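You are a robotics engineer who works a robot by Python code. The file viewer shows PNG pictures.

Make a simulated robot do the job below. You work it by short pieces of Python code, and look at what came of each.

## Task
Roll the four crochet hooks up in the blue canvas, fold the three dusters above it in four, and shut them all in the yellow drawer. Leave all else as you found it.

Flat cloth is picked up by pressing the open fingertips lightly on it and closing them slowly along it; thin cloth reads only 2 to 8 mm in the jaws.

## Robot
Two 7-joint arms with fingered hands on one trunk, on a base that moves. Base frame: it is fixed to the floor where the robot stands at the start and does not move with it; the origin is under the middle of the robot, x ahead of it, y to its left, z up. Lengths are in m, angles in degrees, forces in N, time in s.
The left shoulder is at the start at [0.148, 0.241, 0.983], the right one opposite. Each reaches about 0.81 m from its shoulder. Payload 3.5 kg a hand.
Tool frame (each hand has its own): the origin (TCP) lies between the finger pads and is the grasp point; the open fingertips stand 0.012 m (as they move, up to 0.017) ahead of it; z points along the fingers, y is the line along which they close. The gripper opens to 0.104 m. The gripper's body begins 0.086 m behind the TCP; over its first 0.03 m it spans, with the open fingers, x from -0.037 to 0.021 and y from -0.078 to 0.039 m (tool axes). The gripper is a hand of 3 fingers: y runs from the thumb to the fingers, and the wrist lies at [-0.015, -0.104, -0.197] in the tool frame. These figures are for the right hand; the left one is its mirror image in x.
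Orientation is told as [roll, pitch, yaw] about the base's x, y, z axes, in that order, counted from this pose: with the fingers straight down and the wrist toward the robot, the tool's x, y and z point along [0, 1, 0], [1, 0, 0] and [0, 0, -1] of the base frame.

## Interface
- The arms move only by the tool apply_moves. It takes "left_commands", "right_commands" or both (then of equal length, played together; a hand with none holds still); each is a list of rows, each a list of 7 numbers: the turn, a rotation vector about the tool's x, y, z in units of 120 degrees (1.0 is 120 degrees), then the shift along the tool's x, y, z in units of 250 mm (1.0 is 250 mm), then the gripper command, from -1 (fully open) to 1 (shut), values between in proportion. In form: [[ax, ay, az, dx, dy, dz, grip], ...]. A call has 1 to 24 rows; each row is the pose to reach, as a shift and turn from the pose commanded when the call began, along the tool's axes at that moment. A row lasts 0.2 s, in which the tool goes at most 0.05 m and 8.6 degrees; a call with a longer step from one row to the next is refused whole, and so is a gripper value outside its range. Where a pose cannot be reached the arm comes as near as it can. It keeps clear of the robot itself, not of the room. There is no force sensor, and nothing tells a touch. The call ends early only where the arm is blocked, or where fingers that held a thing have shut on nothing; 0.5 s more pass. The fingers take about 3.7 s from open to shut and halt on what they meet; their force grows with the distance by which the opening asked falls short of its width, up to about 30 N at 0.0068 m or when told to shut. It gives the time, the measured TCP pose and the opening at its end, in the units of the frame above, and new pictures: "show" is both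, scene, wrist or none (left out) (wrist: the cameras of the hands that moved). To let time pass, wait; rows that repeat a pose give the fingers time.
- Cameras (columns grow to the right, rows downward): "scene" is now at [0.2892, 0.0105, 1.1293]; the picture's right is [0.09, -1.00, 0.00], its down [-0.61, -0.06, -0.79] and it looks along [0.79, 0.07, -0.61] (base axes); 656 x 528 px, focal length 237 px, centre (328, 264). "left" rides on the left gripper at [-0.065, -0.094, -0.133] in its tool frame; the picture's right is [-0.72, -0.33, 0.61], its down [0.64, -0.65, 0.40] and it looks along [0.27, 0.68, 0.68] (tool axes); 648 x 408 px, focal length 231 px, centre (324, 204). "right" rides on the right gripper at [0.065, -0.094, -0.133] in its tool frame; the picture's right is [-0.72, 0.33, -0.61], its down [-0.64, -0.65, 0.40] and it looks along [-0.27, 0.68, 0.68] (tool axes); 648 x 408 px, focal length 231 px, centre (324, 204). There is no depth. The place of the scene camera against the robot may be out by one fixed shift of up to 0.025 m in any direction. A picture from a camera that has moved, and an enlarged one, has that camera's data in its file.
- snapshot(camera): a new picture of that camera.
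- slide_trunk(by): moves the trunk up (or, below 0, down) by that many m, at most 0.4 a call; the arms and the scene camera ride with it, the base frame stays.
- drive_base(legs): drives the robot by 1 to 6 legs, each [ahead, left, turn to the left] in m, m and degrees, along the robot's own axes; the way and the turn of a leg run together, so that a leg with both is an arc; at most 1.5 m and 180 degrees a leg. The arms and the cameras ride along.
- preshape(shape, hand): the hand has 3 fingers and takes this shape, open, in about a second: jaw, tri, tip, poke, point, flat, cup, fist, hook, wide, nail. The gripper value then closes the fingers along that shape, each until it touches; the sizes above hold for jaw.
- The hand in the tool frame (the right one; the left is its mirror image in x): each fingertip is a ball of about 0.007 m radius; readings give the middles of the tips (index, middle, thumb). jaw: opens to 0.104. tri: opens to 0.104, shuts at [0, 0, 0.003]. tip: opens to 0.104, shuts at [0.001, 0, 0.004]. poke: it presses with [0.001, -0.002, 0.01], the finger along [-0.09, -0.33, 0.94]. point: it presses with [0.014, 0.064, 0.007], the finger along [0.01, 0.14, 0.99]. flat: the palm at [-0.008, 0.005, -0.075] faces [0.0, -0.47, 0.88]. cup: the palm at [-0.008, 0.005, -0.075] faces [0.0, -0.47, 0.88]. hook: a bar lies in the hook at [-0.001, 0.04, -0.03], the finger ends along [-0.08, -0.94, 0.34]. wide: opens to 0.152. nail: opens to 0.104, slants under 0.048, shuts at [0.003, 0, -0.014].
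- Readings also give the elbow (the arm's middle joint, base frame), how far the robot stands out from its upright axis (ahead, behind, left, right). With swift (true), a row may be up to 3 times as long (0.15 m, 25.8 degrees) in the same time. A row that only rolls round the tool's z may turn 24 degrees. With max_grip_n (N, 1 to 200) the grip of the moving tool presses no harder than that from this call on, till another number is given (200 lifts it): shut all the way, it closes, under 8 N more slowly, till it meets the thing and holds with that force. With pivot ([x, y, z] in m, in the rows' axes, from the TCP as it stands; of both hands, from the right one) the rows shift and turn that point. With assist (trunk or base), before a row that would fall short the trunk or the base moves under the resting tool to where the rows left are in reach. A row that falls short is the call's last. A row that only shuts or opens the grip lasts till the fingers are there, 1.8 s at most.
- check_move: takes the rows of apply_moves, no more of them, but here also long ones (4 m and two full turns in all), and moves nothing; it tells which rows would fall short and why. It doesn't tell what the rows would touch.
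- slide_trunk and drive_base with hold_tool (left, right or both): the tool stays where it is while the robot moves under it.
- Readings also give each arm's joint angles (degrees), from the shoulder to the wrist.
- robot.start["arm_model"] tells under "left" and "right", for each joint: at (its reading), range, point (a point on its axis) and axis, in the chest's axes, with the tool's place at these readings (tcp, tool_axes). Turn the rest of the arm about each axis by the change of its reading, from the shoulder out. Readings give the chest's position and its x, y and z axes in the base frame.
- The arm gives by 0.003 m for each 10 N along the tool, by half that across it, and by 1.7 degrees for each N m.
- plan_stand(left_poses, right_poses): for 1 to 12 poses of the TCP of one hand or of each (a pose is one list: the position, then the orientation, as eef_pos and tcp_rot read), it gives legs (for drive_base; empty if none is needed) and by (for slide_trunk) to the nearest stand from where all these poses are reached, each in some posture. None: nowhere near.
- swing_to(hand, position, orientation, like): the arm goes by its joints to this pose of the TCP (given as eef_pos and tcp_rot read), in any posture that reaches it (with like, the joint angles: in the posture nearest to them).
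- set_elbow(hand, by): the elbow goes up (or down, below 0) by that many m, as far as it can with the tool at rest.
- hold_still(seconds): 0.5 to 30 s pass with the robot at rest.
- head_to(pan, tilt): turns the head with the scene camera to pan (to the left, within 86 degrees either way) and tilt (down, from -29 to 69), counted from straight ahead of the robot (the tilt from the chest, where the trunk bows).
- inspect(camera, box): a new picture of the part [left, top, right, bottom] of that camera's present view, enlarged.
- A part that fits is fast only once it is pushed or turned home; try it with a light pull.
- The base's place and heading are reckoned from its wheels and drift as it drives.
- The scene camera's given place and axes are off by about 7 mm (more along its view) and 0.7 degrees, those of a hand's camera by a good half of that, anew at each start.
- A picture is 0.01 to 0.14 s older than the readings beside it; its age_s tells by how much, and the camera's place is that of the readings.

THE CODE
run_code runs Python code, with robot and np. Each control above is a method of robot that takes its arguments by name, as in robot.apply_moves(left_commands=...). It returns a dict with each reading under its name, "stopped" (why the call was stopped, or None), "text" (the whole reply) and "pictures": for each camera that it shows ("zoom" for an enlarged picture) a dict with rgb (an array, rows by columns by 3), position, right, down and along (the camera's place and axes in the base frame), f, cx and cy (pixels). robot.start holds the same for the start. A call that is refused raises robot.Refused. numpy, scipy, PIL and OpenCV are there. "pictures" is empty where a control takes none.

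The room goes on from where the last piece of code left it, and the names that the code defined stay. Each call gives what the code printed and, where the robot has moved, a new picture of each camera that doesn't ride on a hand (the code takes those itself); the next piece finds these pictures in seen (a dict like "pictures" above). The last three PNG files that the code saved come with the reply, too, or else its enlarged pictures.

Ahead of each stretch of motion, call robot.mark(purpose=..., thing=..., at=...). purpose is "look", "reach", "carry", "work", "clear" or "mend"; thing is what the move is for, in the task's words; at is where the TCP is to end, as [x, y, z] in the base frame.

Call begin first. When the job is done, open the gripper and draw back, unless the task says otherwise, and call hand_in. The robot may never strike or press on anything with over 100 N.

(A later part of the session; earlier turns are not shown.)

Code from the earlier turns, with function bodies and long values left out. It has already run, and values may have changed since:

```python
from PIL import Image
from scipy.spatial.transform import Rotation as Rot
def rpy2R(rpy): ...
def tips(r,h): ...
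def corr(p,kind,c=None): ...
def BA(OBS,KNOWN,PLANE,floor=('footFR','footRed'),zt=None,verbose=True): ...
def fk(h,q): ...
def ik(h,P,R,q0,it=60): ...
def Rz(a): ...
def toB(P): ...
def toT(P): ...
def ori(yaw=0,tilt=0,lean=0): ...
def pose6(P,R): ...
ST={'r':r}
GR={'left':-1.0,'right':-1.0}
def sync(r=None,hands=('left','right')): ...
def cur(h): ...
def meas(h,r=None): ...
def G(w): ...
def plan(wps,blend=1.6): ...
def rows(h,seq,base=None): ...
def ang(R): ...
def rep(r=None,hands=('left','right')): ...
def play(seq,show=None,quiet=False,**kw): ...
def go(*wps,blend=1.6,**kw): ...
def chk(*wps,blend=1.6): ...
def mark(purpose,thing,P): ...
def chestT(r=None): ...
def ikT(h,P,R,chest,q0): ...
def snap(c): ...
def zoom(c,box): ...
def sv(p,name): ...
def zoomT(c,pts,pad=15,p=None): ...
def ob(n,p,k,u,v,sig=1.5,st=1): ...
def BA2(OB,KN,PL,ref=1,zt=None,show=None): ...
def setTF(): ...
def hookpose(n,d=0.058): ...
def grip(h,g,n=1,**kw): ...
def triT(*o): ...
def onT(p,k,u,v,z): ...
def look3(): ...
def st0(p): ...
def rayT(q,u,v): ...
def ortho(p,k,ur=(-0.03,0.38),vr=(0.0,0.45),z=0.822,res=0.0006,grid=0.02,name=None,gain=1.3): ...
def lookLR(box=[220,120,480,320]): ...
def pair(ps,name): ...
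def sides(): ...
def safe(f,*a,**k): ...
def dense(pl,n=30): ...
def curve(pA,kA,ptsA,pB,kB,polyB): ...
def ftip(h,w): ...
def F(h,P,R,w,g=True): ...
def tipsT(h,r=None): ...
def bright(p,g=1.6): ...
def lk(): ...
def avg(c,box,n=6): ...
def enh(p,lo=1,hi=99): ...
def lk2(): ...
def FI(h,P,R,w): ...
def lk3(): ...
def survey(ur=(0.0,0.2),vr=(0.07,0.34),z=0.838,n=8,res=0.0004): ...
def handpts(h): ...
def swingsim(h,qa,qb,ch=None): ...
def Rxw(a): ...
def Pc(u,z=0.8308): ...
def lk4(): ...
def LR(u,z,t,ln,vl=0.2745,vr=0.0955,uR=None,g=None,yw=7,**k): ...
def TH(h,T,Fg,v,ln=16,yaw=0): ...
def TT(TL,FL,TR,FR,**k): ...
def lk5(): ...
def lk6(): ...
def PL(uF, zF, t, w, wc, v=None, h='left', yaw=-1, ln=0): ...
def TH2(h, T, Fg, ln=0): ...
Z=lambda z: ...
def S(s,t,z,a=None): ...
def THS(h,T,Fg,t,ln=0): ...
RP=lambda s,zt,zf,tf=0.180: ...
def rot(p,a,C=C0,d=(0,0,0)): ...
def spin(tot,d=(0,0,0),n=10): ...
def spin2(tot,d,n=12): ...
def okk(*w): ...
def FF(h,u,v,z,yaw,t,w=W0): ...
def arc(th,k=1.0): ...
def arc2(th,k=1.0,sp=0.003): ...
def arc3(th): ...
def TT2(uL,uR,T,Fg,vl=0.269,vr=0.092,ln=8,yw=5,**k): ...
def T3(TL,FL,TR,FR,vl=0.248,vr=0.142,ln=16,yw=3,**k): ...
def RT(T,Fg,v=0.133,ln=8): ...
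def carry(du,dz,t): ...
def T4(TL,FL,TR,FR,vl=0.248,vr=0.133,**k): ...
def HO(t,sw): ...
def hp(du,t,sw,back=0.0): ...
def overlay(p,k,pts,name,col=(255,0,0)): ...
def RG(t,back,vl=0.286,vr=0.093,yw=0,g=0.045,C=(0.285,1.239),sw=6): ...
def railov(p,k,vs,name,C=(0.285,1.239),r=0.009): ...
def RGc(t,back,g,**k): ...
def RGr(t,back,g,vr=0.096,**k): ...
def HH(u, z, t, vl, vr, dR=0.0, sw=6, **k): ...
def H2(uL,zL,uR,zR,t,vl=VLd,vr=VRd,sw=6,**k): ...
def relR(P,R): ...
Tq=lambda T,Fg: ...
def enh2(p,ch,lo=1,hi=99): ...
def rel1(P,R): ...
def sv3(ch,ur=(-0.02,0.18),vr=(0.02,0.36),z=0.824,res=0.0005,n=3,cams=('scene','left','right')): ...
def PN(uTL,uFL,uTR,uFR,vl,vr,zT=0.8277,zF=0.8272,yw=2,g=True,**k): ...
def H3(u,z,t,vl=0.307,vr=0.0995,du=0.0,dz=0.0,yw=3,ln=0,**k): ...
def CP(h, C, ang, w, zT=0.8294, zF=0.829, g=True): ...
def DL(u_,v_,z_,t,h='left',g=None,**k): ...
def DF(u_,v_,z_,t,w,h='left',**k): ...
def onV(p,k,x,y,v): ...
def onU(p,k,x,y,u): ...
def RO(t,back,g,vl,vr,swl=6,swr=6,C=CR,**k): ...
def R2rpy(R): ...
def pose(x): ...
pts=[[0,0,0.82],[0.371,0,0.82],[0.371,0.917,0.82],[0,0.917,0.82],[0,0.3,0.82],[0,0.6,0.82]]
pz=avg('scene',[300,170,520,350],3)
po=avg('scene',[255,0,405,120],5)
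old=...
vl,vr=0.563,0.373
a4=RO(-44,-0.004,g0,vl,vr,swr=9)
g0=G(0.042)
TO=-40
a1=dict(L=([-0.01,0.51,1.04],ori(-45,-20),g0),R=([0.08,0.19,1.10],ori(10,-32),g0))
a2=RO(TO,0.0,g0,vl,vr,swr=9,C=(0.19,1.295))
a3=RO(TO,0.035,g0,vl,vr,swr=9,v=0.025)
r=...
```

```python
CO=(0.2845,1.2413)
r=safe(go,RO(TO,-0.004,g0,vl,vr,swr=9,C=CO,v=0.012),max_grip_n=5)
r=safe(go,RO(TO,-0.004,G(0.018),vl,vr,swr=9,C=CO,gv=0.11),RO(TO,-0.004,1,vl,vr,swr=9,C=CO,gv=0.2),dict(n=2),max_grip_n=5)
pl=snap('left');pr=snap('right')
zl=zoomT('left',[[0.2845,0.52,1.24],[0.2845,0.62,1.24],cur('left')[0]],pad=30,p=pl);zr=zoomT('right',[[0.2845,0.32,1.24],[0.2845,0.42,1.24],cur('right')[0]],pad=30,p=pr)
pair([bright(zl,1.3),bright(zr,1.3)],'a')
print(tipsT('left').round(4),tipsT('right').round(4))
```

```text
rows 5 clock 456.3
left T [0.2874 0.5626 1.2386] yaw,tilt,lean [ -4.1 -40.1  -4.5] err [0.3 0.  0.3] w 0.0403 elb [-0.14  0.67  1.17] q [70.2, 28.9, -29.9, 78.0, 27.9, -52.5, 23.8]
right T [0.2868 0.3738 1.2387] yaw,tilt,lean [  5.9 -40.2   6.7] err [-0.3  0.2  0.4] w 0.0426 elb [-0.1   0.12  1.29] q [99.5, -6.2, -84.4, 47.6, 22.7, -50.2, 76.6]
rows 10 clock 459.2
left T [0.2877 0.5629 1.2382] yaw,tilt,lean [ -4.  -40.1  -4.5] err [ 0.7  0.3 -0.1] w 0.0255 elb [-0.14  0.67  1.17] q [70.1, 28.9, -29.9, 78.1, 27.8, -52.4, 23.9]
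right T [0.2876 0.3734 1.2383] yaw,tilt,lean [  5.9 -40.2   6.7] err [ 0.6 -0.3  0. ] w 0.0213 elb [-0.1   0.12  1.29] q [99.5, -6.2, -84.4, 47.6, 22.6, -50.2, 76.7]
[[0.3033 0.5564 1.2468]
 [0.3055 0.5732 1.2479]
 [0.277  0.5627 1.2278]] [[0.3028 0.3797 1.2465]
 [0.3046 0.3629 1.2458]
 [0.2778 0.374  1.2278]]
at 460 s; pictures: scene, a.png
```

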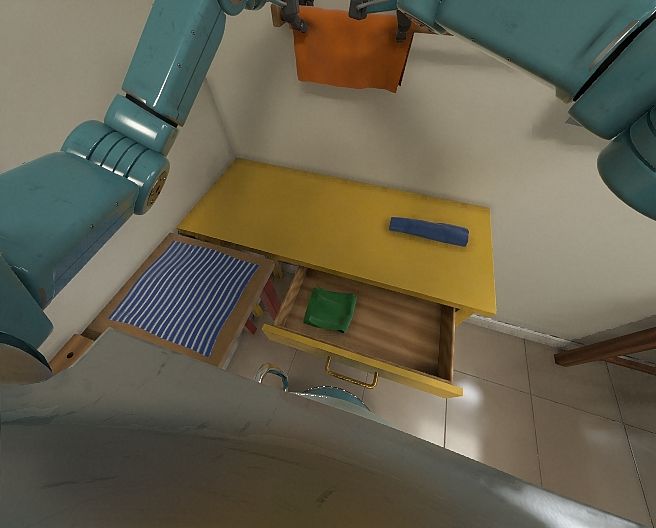

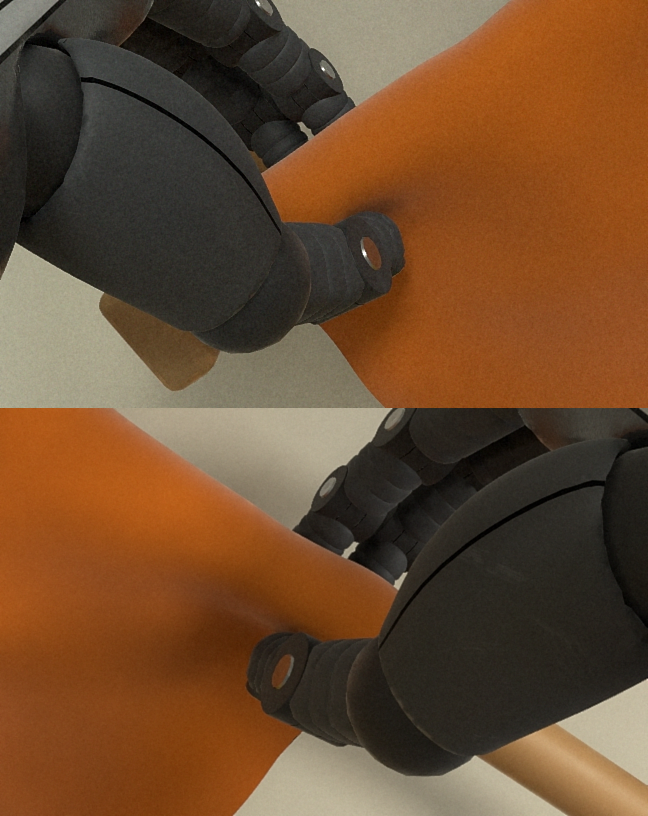

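```python
mark('work','orange duster',RO(TO,0.028,1,vl,vr,swr=9,C=CO)['L'][0])
r=safe(go,RO(TO,0.028,1,vl,vr,swr=9,C=CO,v=0.0025),max_grip_n=5)
pl=snap('left');pr=snap('right')
zl=zoomT('left',[[0.2845,0.52,1.24],[0.2845,0.62,1.24],cur('left')[0]],pad=30,p=pl);zr=zoomT('right',[[0.2845,0.32,1.24],[0.2845,0.42,1.24],cur('right')[0]],pad=30,p=pr)
pair([bright(zl,1.3),bright(zr,1.3)],'a')
po=avg('scene',[275,0,435,128],3);sv(bright(po,1.5),'b')
```

```text
clock: 462.4
left_eef_pos: [0.9166, 0.323, 1.2595]
left_tcp_rot: [-5.9, -40.0, -5.2]
left_width: 0.0042
left_shape: jaw
left_fingertips: [[-0.0066, 0.0081, 0.0037], [0.0111, 0.0099, 0.0043], [0.0003, -0.0096, 0.0028]]
left_joint angles: [70.7, 30.7, -28.9, 82.8, 28.9, -56.9, 24.6]
left_elbow: [0.514, 0.475, 1.174]
right_eef_pos: [0.8996, 0.1268, 1.2587]
right_tcp_rot: [8.8, -39.9, -4.6]
right_width: 0.0137
right_shape: jaw
right_fingertips: [[0.0062, 0.0108, 0.0033], [-0.0115, 0.0153, 0.0041], [0.0014, -0.0111, 0.0013]]
right_joint angles: [101.0, -2.6, -83.0, 55.9, 23.4, -55.6, 76.6]
right_elbow: [0.509, -0.107, 1.296]
left joints allow a turn about the tool's z of: [70.0, -110.0]
right joints allow a turn about the tool's z of: [30.0, -40.0]
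trunk travel left (down, up): [-0.356, 0.398]
robot x, y, heading: [0.1792, 0.1212, -4.9]
stands out: [0.75, 0.24, 0.46, 0.3]
chest position: [0.2089, 0.1173, 1.2623]
chest axes: [[0.9925, -0.0857, -0.0867], [0.0861, 0.9963, 0.0001], [0.0864, -0.0075, 0.9962]]
head pan, tilt: [18.0, 57.9]
stopped in row 13 (left hand): the held thing left the tool; the commanded pose is now the measured one
left T [0.27   0.5658 1.2595] yaw,tilt,lean [ -4.1 -40.1  -4.5] err [ 3.4 -0.2 -3.1] w 0.0042 elb [-0.14  0.68  1.17] q [70.7, 30.7, -28.9, 82.8, 28.9, -56.9, 24.6]
right T [0.2698 0.3688 1.2587] yaw,tilt,lean [  6.  -40.2   6.7] err [ 3.1  0.2 -3.8] w 0.0137 elb [-0.1  0.1  1.3] q [101.0, -2.6, -83.0, 55.9, 23.4, -55.6, 76.6]
STOPPED stopped in row 13 (left hand): the held thing left the tool; the commanded pose is now the measured one
at 463 s; pictures: scene, a.png, b.png
```

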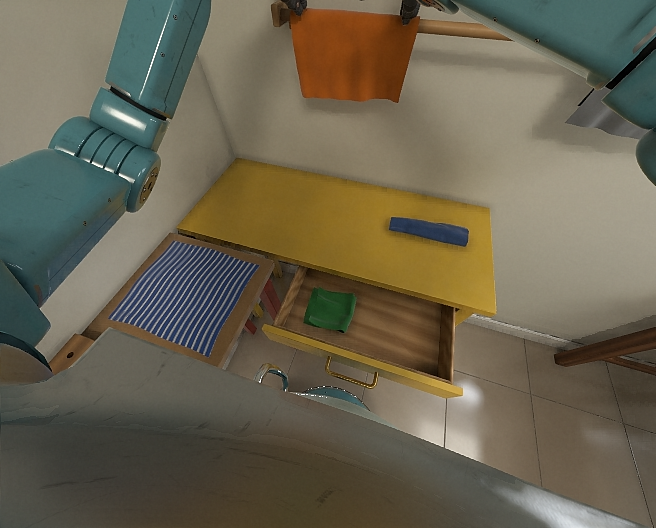

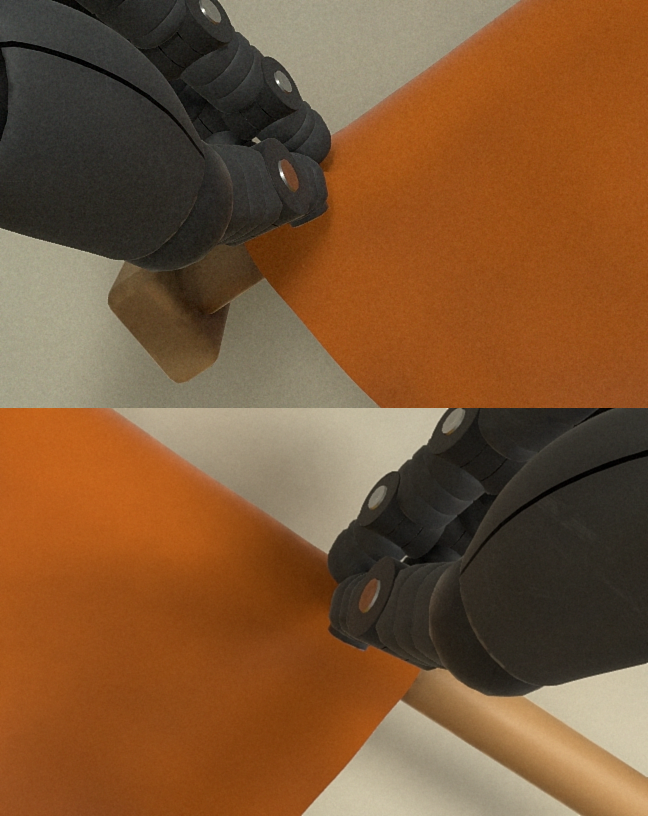

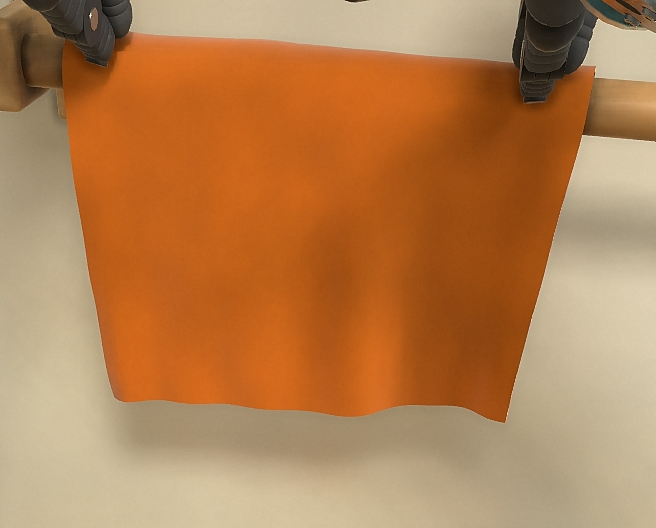

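```python
for nm,xy in dict(FR=(505,422),FL=(117,400),FM=(350,416),Redge=(522,350),Ledge=(103,340),Rtop=(585,120),Ltop=(64,70)).items():
    print(nm,[onU(po,'scene',*xy,u).round(4) for u in (0.268,0.278,0.288)])
def Ryw(p):return Rot.from_euler('y',p,degrees=True).as_matrix()
def HSK(h,a,p):return Ryw(p)@ori(0,a-90,90 if h=='right' else -90)
def HK(u_,z_,a,p,vl_,vr_,g=None,back=0.0,du=0.0,dz=0.0,**k):
    o={}
    for key,h,v_,d in(('L','left',vl_,0),('R','right',vr_,1)):
        R=HSK(h,a,p);o[key]=(np.array([u_+d*du,v_,z_+d*dz])-R[:,2]*back,R,g)
    return dict(**o,**k)
print(HSK('right',50,0).round(2),HSK('left',50,0).round(2))
GR['left']=GR['right']=1
b0=RO(TO,0.06,G(0.02),vl,vr,swr=9,C=CO,v=0.02)
g1=G(0.056)
b1=HK(0.278,1.128,50,10,0.565,0.385,g1,back=0.07)
b2=HK(0.278,1.125,50,0,0.565,0.385,g1)
b3=HK(0.18,1.11,50,35,0.555,0.375)
b4=HK(0.06,1.12,50,60,0.53,0.35)
b5=HK(0.01,1.06,50,60,0.53,0.35)
b6=HK(0.15,0.945,50,45,0.53,0.35)
b7=HK(0.04,0.845,45,75,0.53,0.35)
chk(b0,b1,b2);chk(b0,b1,b2,b3,b4,b5,b6,b7)
```

```text
FR [array([0.268 , 0.3507, 1.1234]), array([0.278 , 0.3512, 1.1192]), array([0.288 , 0.3517, 1.115 ])]
FL [array([0.268 , 0.5715, 1.1075]), array([0.278 , 0.5757, 1.103 ]), array([0.288 , 0.58  , 1.0986])]
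FM [array([0.268 , 0.4339, 1.116 ]), array([0.278 , 0.4358, 1.1117]), array([0.288 , 0.4377, 1.1074])]
Redge [array([0.268 , 0.3501, 1.1559]), array([0.278 , 0.3506, 1.1523]), array([0.288 , 0.3511, 1.1486])]
Ledge [array([0.268 , 0.5769, 1.1364]), array([0.278 , 0.5812, 1.1325]), array([0.288 , 0.5856, 1.1285])]
Rtop [array([0.268 , 0.345 , 1.2402]), array([0.278 , 0.3454, 1.238 ]), array([0.288 , 0.3458, 1.2357])]
Ltop [array([0.268 , 0.5844, 1.2422]), array([0.278 , 0.5889, 1.24  ]), array([0.288 , 0.5933, 1.2378])]
[[ 0.    0.77  0.64]
 [ 0.   -0.64  0.77]
 [ 1.    0.   -0.  ]] [[ 0.    0.77  0.64]
 [ 0.    0.64 -0.77]
 [-1.    0.   -0.  ]]
19 rows: every row is in reach
left fingertips at the last pose, as now bent (base frame): [[0.93, 0.321, 1.131], [0.93, 0.321, 1.114], [0.921, 0.316, 1.124]]
right fingertips at the last pose, as now bent (base frame): [[0.915, 0.142, 1.131], [0.915, 0.141, 1.114], [0.908, 0.148, 1.125]]
37 rows: every row is in reach
left fingertips at the last pose, as now bent (base frame): [[0.692, 0.306, 0.841], [0.675, 0.308, 0.837], [0.683, 0.301, 0.847]]
right fingertips at the last pose, as now bent (base frame): [[0.676, 0.127, 0.841], [0.66, 0.127, 0.837], [0.669, 0.133, 0.846]]
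at 463 s; pictures: scene
```

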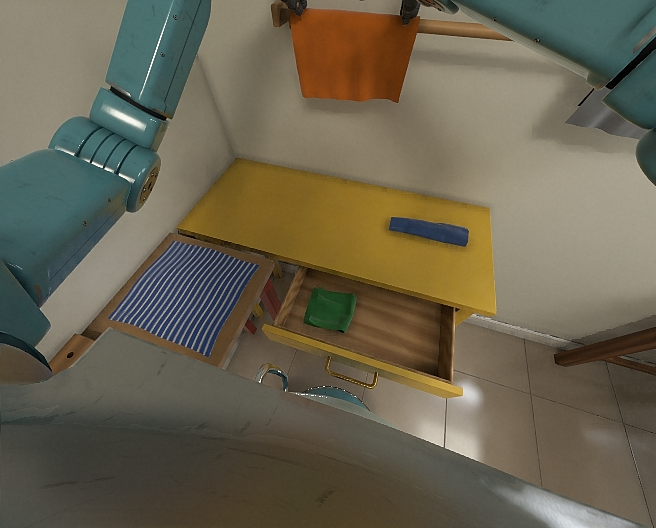

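```python
b00=dict(L=(None,None,G(0.018)),R=(None,None,G(0.024)),gv=0.15)
b0=RO(TO,0.052,G(0.026),vl,vr,swr=9,C=CO,v=0.018)
bm=dict(L=([0.215,0.59,1.225],ori(0,-40,-35),G(0.04)),R=([0.215,0.345,1.225],ori(0,-40,35),G(0.04)))
b1=HK(0.278,1.122,50,6,0.555,0.378,g1,back=0.07,dz=0.01)
if okk(b00,b0,bm,b1):
    mark('mend','orange duster',HK(0.278,1.122,50,0,0.555,0.378)['L'][0])
    r=safe(go,b00,b0,bm,b1,max_grip_n=12)
    pl=snap('left');pr=snap('right');po=avg('scene',[275,0,435,128],3)
    pair([bright(pl,1.2),bright(pr,1.2)],'a');sv(bright(po,1.5),'b')
```

```text
rows 18 clock 468.7
left T [0.2333 0.6088 1.1267] yaw,tilt,lean [ 90.6  50.4 -83.9] err [ 0.1  0.2 -0. ] w 0.0555 elb [-0.23  0.65  1.03] q [35.1, 20.8, 5.2, 85.0, 50.5, -38.4, 61.8]
right T [0.2331 0.3246 1.1364] yaw,tilt,lean [-91.6  51.6  83.7] err [-0.2  0.2 -0.3] w 0.0555 elb [-0.14  0.02  1.1 ] q [60.8, 12.3, -62.0, 82.3, -16.7, -47.8, 159.4]
at 469 s; pictures: scene, a.png, b.png
```

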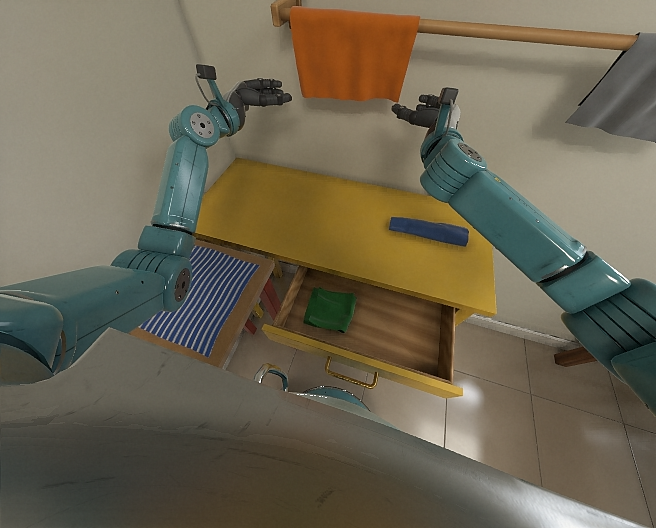

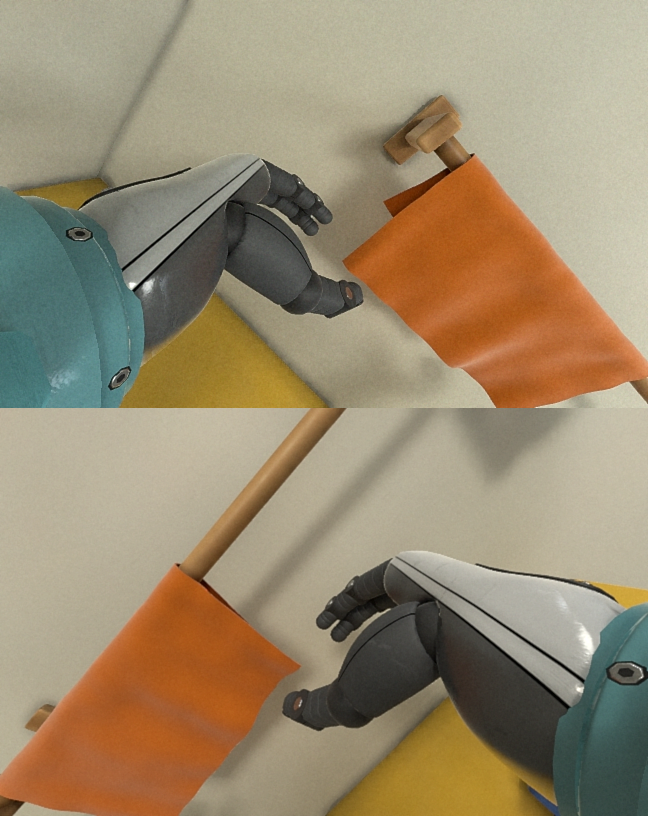

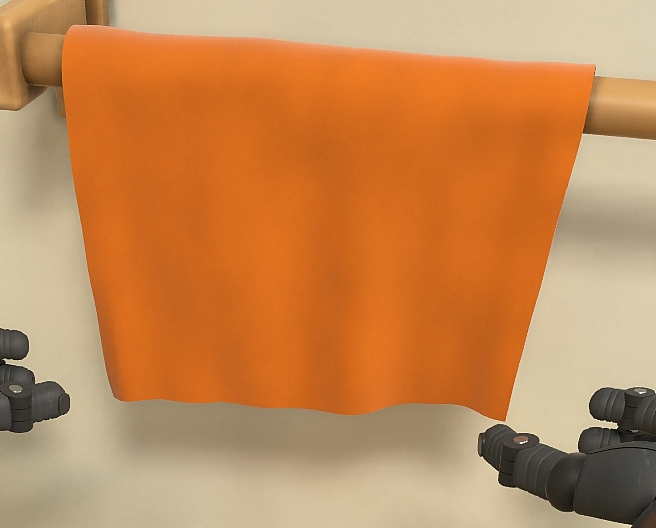

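```python
zl=avg('left',[310,160,460,290],2);zr=avg('right',[200,160,360,300],2)
sv(bright(zl,1.2),'a');sv(bright(zr,1.2),'b')
print('FL',triT((po,'scene',115,398),(pl,'left',343,261)))
print('FR',triT((po,'scene',505,421),(pr,'right',301,258)))
print('BL',[onU(pl,'left',384,202,u).round(3) for u in (0.295,0.305,0.315)])
print('BR',[onU(pr,'right',246,214,u).round(3) for u in (0.295,0.305,0.315)])
print('FL edge',[onU(pl,'left',364,243,u).round(3) for u in (0.275,0.285)])
print('FR edge',[onU(pr,'right',280,241,u).round(3) for u in (0.275,0.285)])
```

```text
FL (array([0.2816, 0.5784, 1.1021]), [0.0002, 0.0002])
FR (array([0.2714, 0.3512, 1.1223]), [0.0003, 0.0003])
BL [array([0.295, 0.598, 1.171]), array([0.305, 0.595, 1.169]), array([0.315, 0.593, 1.167])]
BR [array([0.295, 0.355, 1.182]), array([0.305, 0.359, 1.18 ]), array([0.315, 0.362, 1.179])]
FL edge [array([0.275, 0.583, 1.135]), array([0.285, 0.58 , 1.131])]
FR edge [array([0.275, 0.351, 1.147]), array([0.285, 0.354, 1.144])]
at 469 s; pictures: a.png, b.png
```

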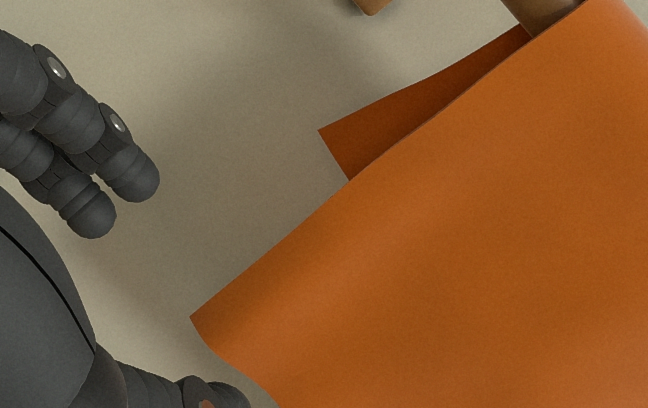

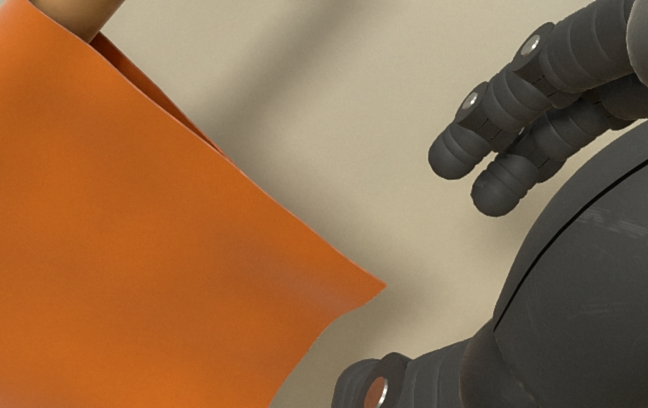

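```python
rep()
def HK2(PL,PR,a,p,g=None,back=0.0,**k):
    o={}
    for key,h,P in(('L','left',PL),('R','right',PR)):
        R=HSK(h,a,p);o[key]=(np.array(P,float)-R[:,2]*back,R,g)
    return dict(**o,**k)
PLo=[0.277,0.5615,1.121];PRo=[0.277,0.369,1.140]
c1=HK2(PLo,PRo,52,2,g1,back=0.035,v=0.018);c2=HK2(PLo,PRo,52,0,G(0.046),v=0.012)
c3=HK2(PLo,PRo,52,0,1,gv=0.14)
if okk(c1,c2,c3):
    mark('reach','orange duster',PLo)
    r=safe(go,c1,c2,c3,dict(n=2),max_grip_n=12)
    pl=avg('left',[250,150,430,320],2);pr=avg('right',[218,150,398,320],2);po=avg('scene',[275,0,435,128],3)
    pair([bright(pl,1.3),bright(pr,1.3)],'a');sv(bright(po,1.5),'b')
```

```text
left T [0.2333 0.6088 1.1267] yaw,tilt,lean [ 90.6  50.4 -83.9] err [ 0.1  0.2 -0. ] w 0.0555 elb [-0.23  0.65  1.03] q [35.1, 20.8, 5.2, 85.0, 50.5, -38.4, 61.8]
right T [0.2331 0.3246 1.1364] yaw,tilt,lean [-91.6  51.6  83.7] err [-0.2  0.2 -0.3] w 0.0555 elb [-0.14  0.02  1.1 ] q [60.8, 12.3, -62.0, 82.3, -16.7, -47.8, 159.4]
rows 15 clock 475.6
left T [0.2769 0.5618 1.121 ] yaw,tilt,lean [ -78.6 -116.6  -89.8] err [-0.1  0.3  0. ] w 0.0072 elb [-0.2   0.62  1.05] q [42.2, 16.3, -1.5, 70.1, 64.0, -25.8, 43.5]
right T [0.2766 0.3692 1.1399] yaw,tilt,lean [-109.6   71.6   89.7] err [-0.4  0.2 -0.1] w 0.0 elb [-0.14  0.09  1.11] q [61.9, -1.9, -54.7, 57.6, -34.3, -31.3, 165.3]
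at 477 s; pictures: scene, a.png, b.png
```

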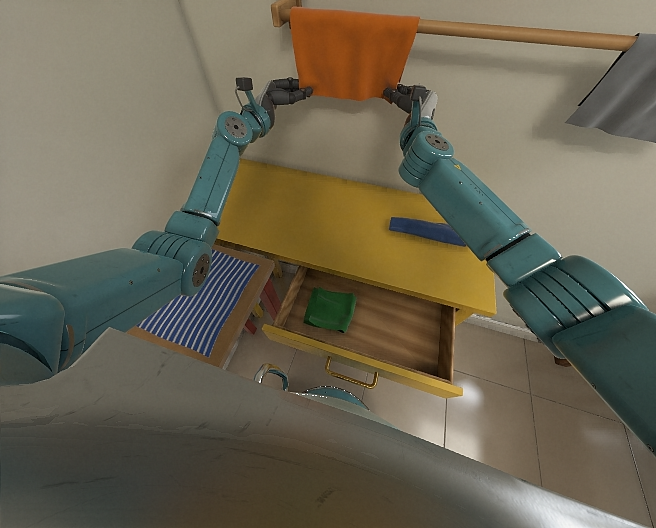

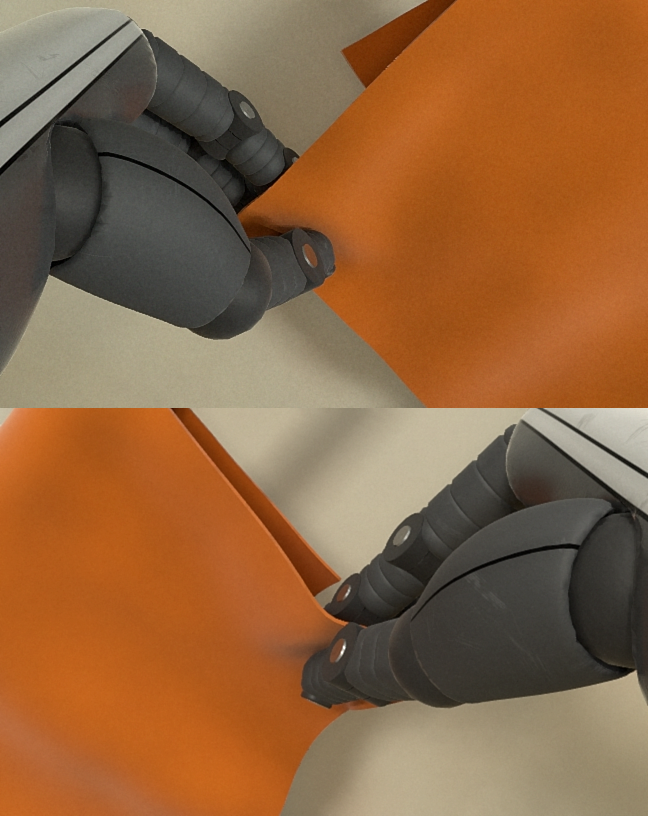

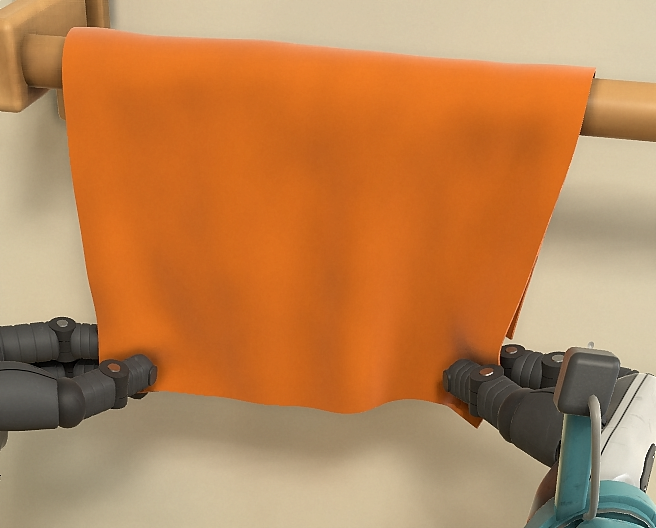

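```python
def HK3(u_,z_,a,p,vc,sp=0.197,du=0.0,dz=0.0,g=None,**k):
    return HK2([u_,vc+sp/2,z_],[u_+du,vc-sp/2,z_+dz],a,p,g,**k)
d1=HK3(0.225,1.118,52,18,0.465,sp=0.195,dz=0.010,v=0.014)
d2=HK3(0.15,1.125,50,45,0.463,v=0.018)
d3=HK3(0.075,1.125,48,65,0.458,v=0.018)
d4=HK3(0.03,1.10,48,70,0.44,v=0.018)
if okk(d1,d2,d3,d4):
    mark('carry','orange duster',d4['L'][0])
    r=safe(go,d1,d2,d3,d4,max_grip_n=12)
    pl=snap('left');pr=snap('right');po=snap('scene')
    pair([bright(pl,1.3),bright(pr,1.3)],'a')
```

```text
rows 17 clock 480.3
left T [0.0302 0.5385 1.0999] yaw,tilt,lean [ 90.3  48.  -20.2] err [ 0.2 -0.  -0.1] w 0.0049 elb [-0.23  0.73  1.1 ] q [45.5, 41.1, -15.0, 117.7, 61.4, -112.7, 127.6]
right T [0.0301 0.3417 1.0997] yaw,tilt,lean [-90.1  47.9  20.2] err [ 0.1  0.2 -0.3] w 0.0 elb [-0.11  0.02  1.16] q [73.6, 11.8, -59.9, 104.9, 55.1, -104.1, 164.4]
at 481 s; pictures: scene, a.png
```

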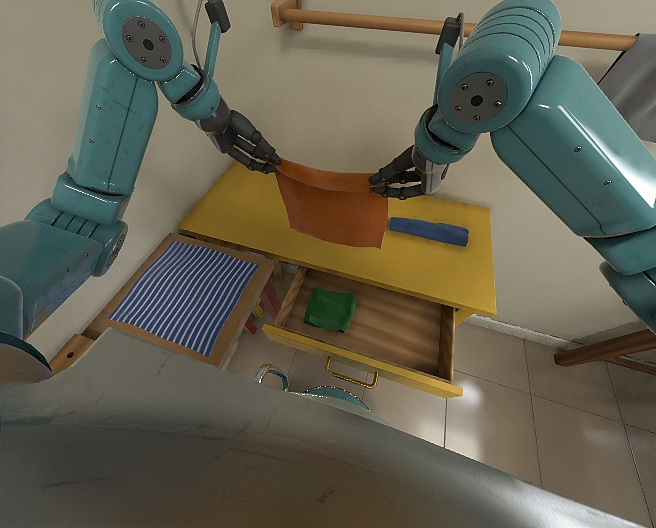

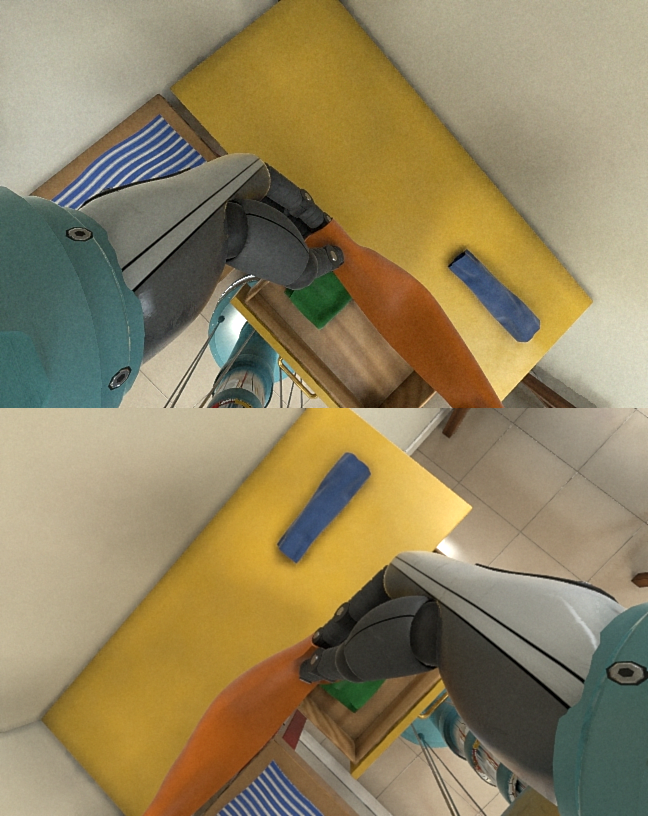

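```python
po=avg('scene',[262,145,402,258],4);sv(bright(po,2.0),'a')
```

```text
at 483 s; pictures: a.png
```

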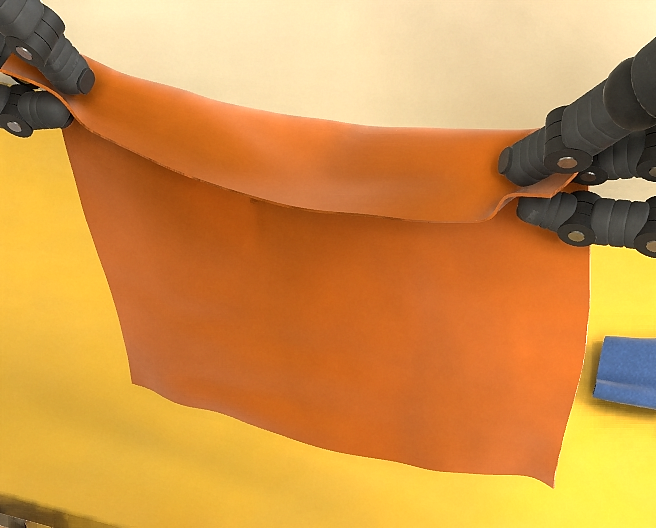

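```python
for nm,xy in dict(L=(132,383),R=(553,487),M=(340,452)).items():
    print(nm,[onT(po,'scene',*xy,z).round(3) for z in (0.86,0.875,0.89,0.905)])
print('held edge', onT(po,'scene',2,70,1.105).round(3),onT(po,'scene',575,177,1.105).round(3),onT(po,'scene',300,210,1.09).round(3))
ims=[]
for i in range(3):
    p=zoom('scene',[262,145,402,258]);ims.append(bright(p,2.0)['rgb'][300:])
Image.fromarray(np.vstack(ims)).save('a.png')
```

```text
L [array([0.074, 0.564, 0.86 ]), array([0.063, 0.557, 0.875]), array([0.051, 0.55 , 0.89 ]), array([0.039, 0.542, 0.905])]
R [array([0.073, 0.305, 0.86 ]), array([0.061, 0.306, 0.875]), array([0.05 , 0.306, 0.89 ]), array([0.038, 0.307, 0.905])]
M [array([0.061, 0.428, 0.86 ]), array([0.05 , 0.425, 0.875]), array([0.039, 0.422, 0.89 ]), array([0.027, 0.419, 0.905])]
held edge [0.02  0.559 1.105] [0.023 0.332 1.105] [-0.006  0.427  1.09 ]
at 483 s; pictures: a.png
```

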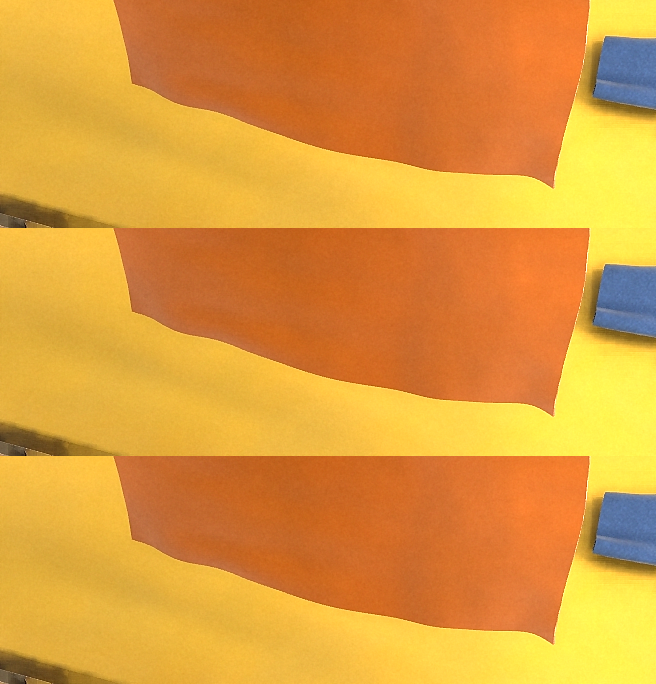

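```python
VC=0.44
e1=HK3(0.0,1.05,48,70,VC,dz=-0.004,v=0.015)
e2=HK3(0.008,1.036,48,70,VC,dz=-0.004,v=0.008)
e3=HK3(0.035,1.018,48,68,VC,dz=-0.004,v=0.01)
e4=HK3(0.135,0.922,48,55,VC,dz=-0.002,v=0.014)
e5=HK3(0.11,0.902,47,65,VC,v=0.012)
e6=HK3(0.05,0.846,45,80,VC,v=0.012)
if okk(e1,e2,e3,e4,e5,e6):
    mark('work','orange duster',e6['L'][0])
    r=safe(go,e1,e2,e3,e4,e5,max_grip_n=12)
    po=avg('scene',[262,175,412,295],3);sv(bright(po,1.8),'a')
    pl=snap('left');pr=snap('right');pair([bright(pl,1.3),bright(pr,1.3)],'b')
```

```text
rows 24 clock 488.0
left T [0.1103 0.5381 0.9021] yaw,tilt,lean [ 90.   47.2 -25.2] err [ 0.3 -0.4  0.1] w 0.0049 elb [-0.25  0.71  1.06] q [34.7, 37.4, -30.7, 91.5, 44.6, -73.0, 113.2]
right T [0.1099 0.3415 0.9022] yaw,tilt,lean [-89.8  46.7  24.9] err [-0.1 -0.   0.2] w 0.0 elb [-0.15  0.03  1.1 ] q [60.0, 9.9, -72.2, 77.7, 36.7, -71.5, 151.9]
at 488 s; pictures: scene, a.png, b.png
```

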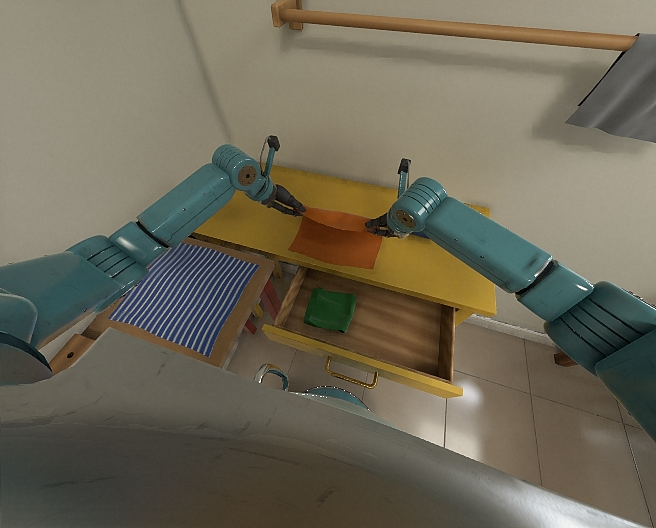

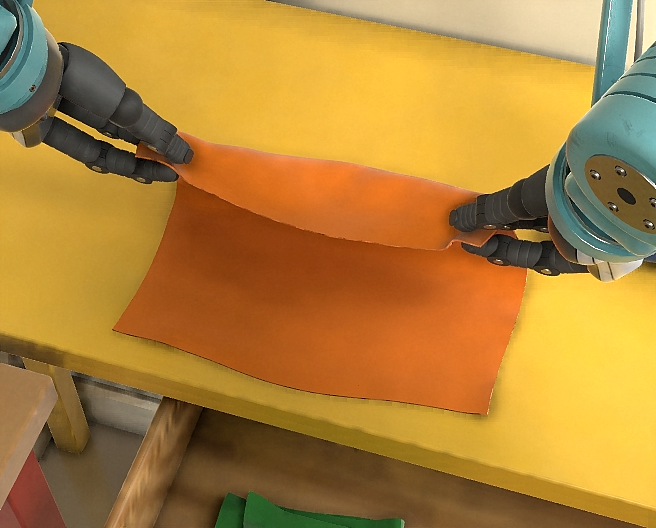

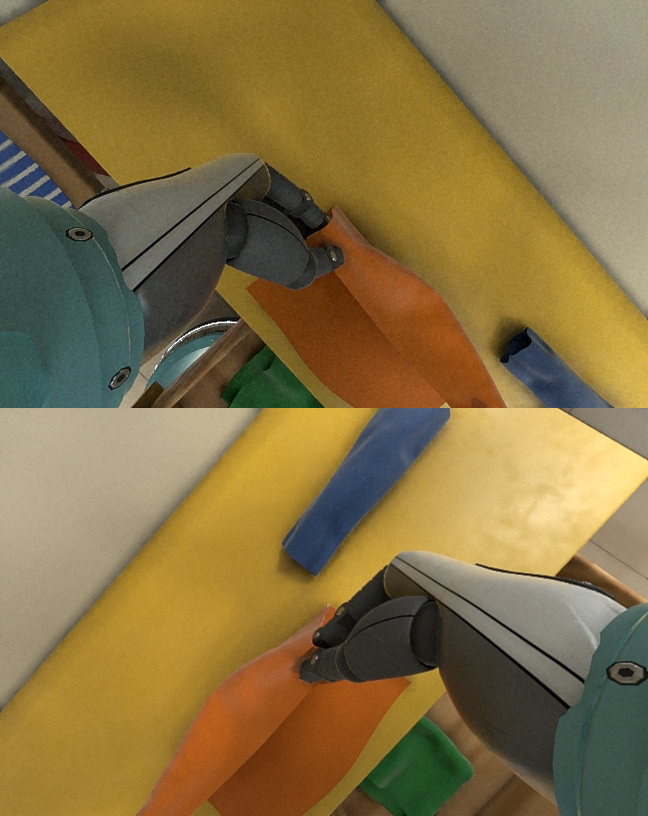

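```python
print('BL',triT((po,'scene',112,330),(pl,'left',248,286)),onT(po,'scene',112,330,0.823))
print('BR',triT((po,'scene',488,414),(pr,'right',410,680-408)),onT(po,'scene',488,414,0.823))
print('mid',onT(po,'scene',300,391,0.823))
zl=avg('left',[250,170,400,290],2);zr=avg('right',[250,170,430,310],2)
pair([bright(zl,1.5),bright(zr,1.4)],'a')
print('held L',[onT(po,'scene',137,152,z).round(3) for z in (0.905,0.915)],'held R',[onT(po,'scene',480,247,z).round(3) for z in (0.905,0.915)])
print('held mid',[onT(po,'scene',320,234,z).round(3) for z in (0.885,0.895,0.905)])
print(triT((po,'scene',320,234),(pl,'left',395,345)))
```

```text
BL (array([0.0233, 0.5557, 0.819 ]), [0.0007, 0.0007]) [0.0205 0.5547 0.823 ]
BR (array([0.0307, 0.3086, 0.8227]), [0.0002, 0.0002]) [0.0305 0.3083 0.823 ]
mid [0.012  0.4239 0.823 ]
held L [array([0.101, 0.558, 0.905]), array([0.092, 0.553, 0.915])] held R [array([0.088, 0.338, 0.905]), array([0.08 , 0.338, 0.915])]
held mid [array([0.087, 0.434, 0.885]), array([0.079, 0.432, 0.895]), array([0.07 , 0.43 , 0.905])]
(array([0.0954, 0.435 , 0.8778]), [0.0023, 0.0023])
at 488 s; pictures: a.png
```

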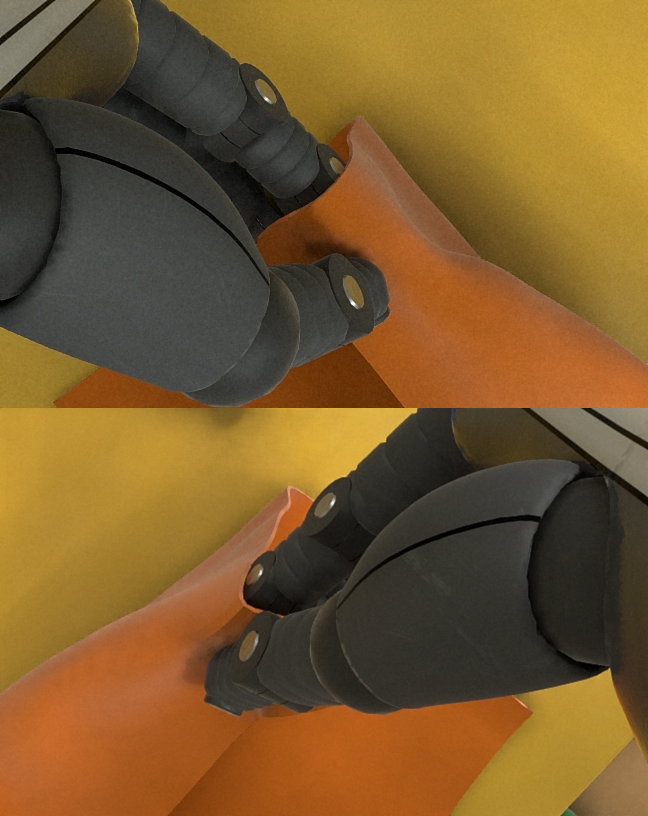

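```python
f1=HK2([0.072,0.537,0.888],[0.078,0.335,0.888],47,73,v=0.012)
f2=HK2([0.043,0.536,0.867],[0.052,0.332,0.867],46,80,v=0.01)
f3=HK2([0.036,0.536,0.846],[0.046,0.332,0.846],45,84,v=0.007)
if okk(f1,f2,f3):
    r=safe(go,f1,f2,f3,max_grip_n=12)
    ps3=sv3(None,ur=(-0.02,0.18),vr=(0.27,0.60),z=0.825)
    sv(bright(ps3[0],1.8),'a')
```

```text
rows 12 clock 490.8
left T [0.0362 0.5357 0.8456] yaw,tilt,lean [89.9 44.9 -6.3] err [ 0.2 -0.3 -0.4] w 0.0049 elb [-0.26  0.71  1.05] q [32.6, 36.9, -33.7, 90.6, 49.0, -86.4, 116.3]
right T [0.0454 0.3325 0.846 ] yaw,tilt,lean [-90.   44.8   6. ] err [-0.6  0.5 -0. ] w 0.0 elb [-0.16  0.04  1.08] q [56.6, 8.7, -71.3, 73.5, 49.6, -79.2, 148.5]
at 491 s; pictures: scene, c.png, a.png
```

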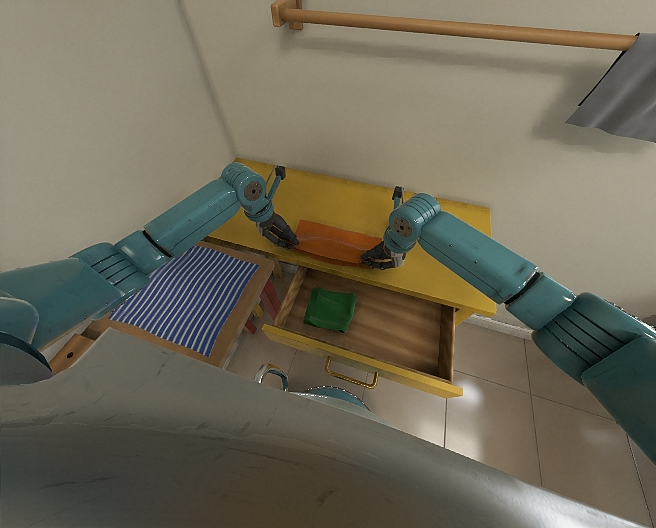

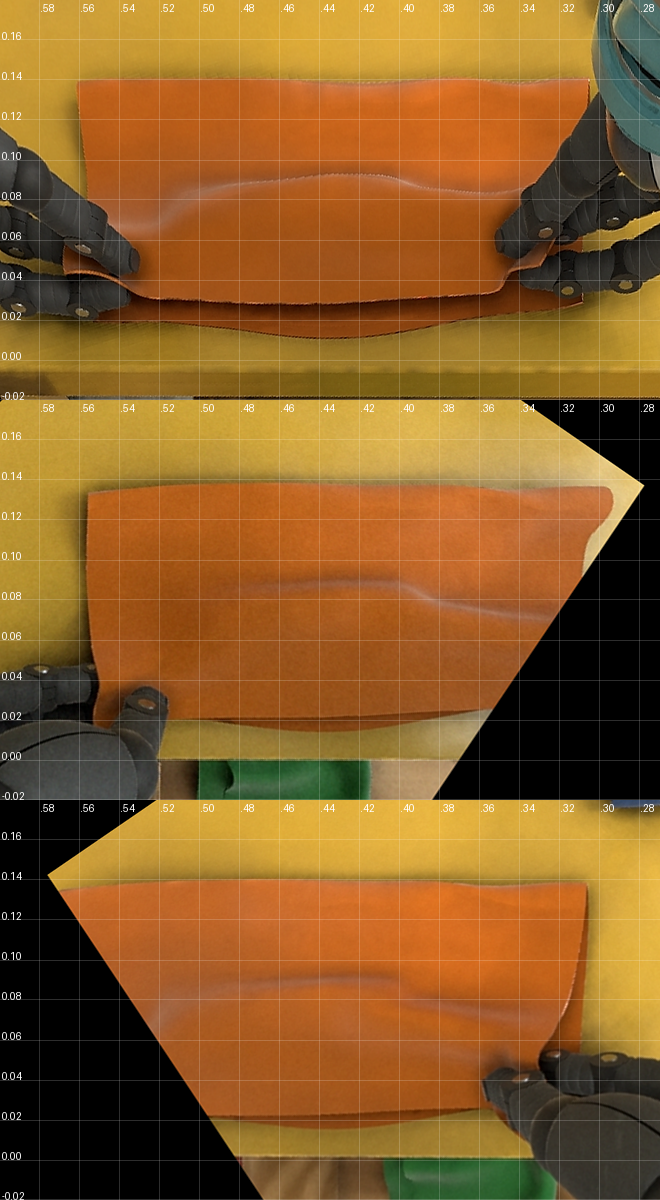

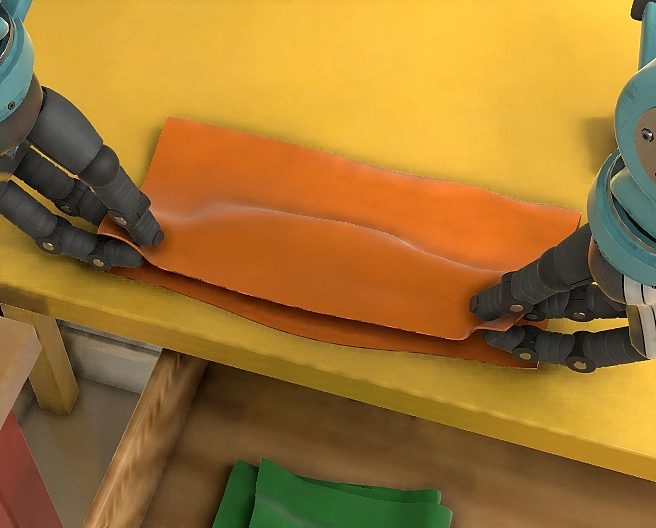

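```python
def HF(h,Pf,a,p,w):return F(h,Pf,HSK(h,a,p),w)
def relHK(du=-0.003):
    f={h:cur(h)[0]+cur(h)[1]@ftip(h,0.003) for h in ('left','right')};o=[]
    for dv,dz,a,w,k in((0.002,0.0005,44,0.016,dict(gv=0.12,v=0.004)),(0.032,0.001,38,0.022,dict(v=0.008)),(0.05,0.03,35,0.03,dict(v=0.016))):
        o.append(dict(L=HF('left',f['left']+[du,dv,dz],a,84,w),R=HF('right',f['right']+[du,-dv,dz],a,84,w),**k))
    return o
w_=relHK()
if okk(*w_):
    mark('clear','orange duster',w_[-1]['L'][0])
    r=safe(go,*w_,max_grip_n=12)
    ps3=sv3(None,ur=(-0.02,0.18),vr=(0.27,0.60),z=0.825)
    sv(bright(ps3[0],1.8),'a')
```

```text
rows 10 clock 493.3
left T [0.0326 0.5737 0.8828] yaw,tilt,lean [90.2 35.  -6.2] err [ 0.3  0.2 -0.2] w 0.0285 elb [-0.25  0.73  1.07] q [36.5, 41.6, -35.8, 97.3, 46.0, -95.7, 121.4]
right T [0.0426 0.2947 0.8833] yaw,tilt,lean [-89.9  35.3   6. ] err [0.4 0.2 0.3] w 0.0308 elb [-0.14  0.03  1.1 ] q [61.7, 11.4, -73.0, 80.9, 50.3, -91.8, 153.2]
at 493 s; pictures: scene, c.png, a.png
```

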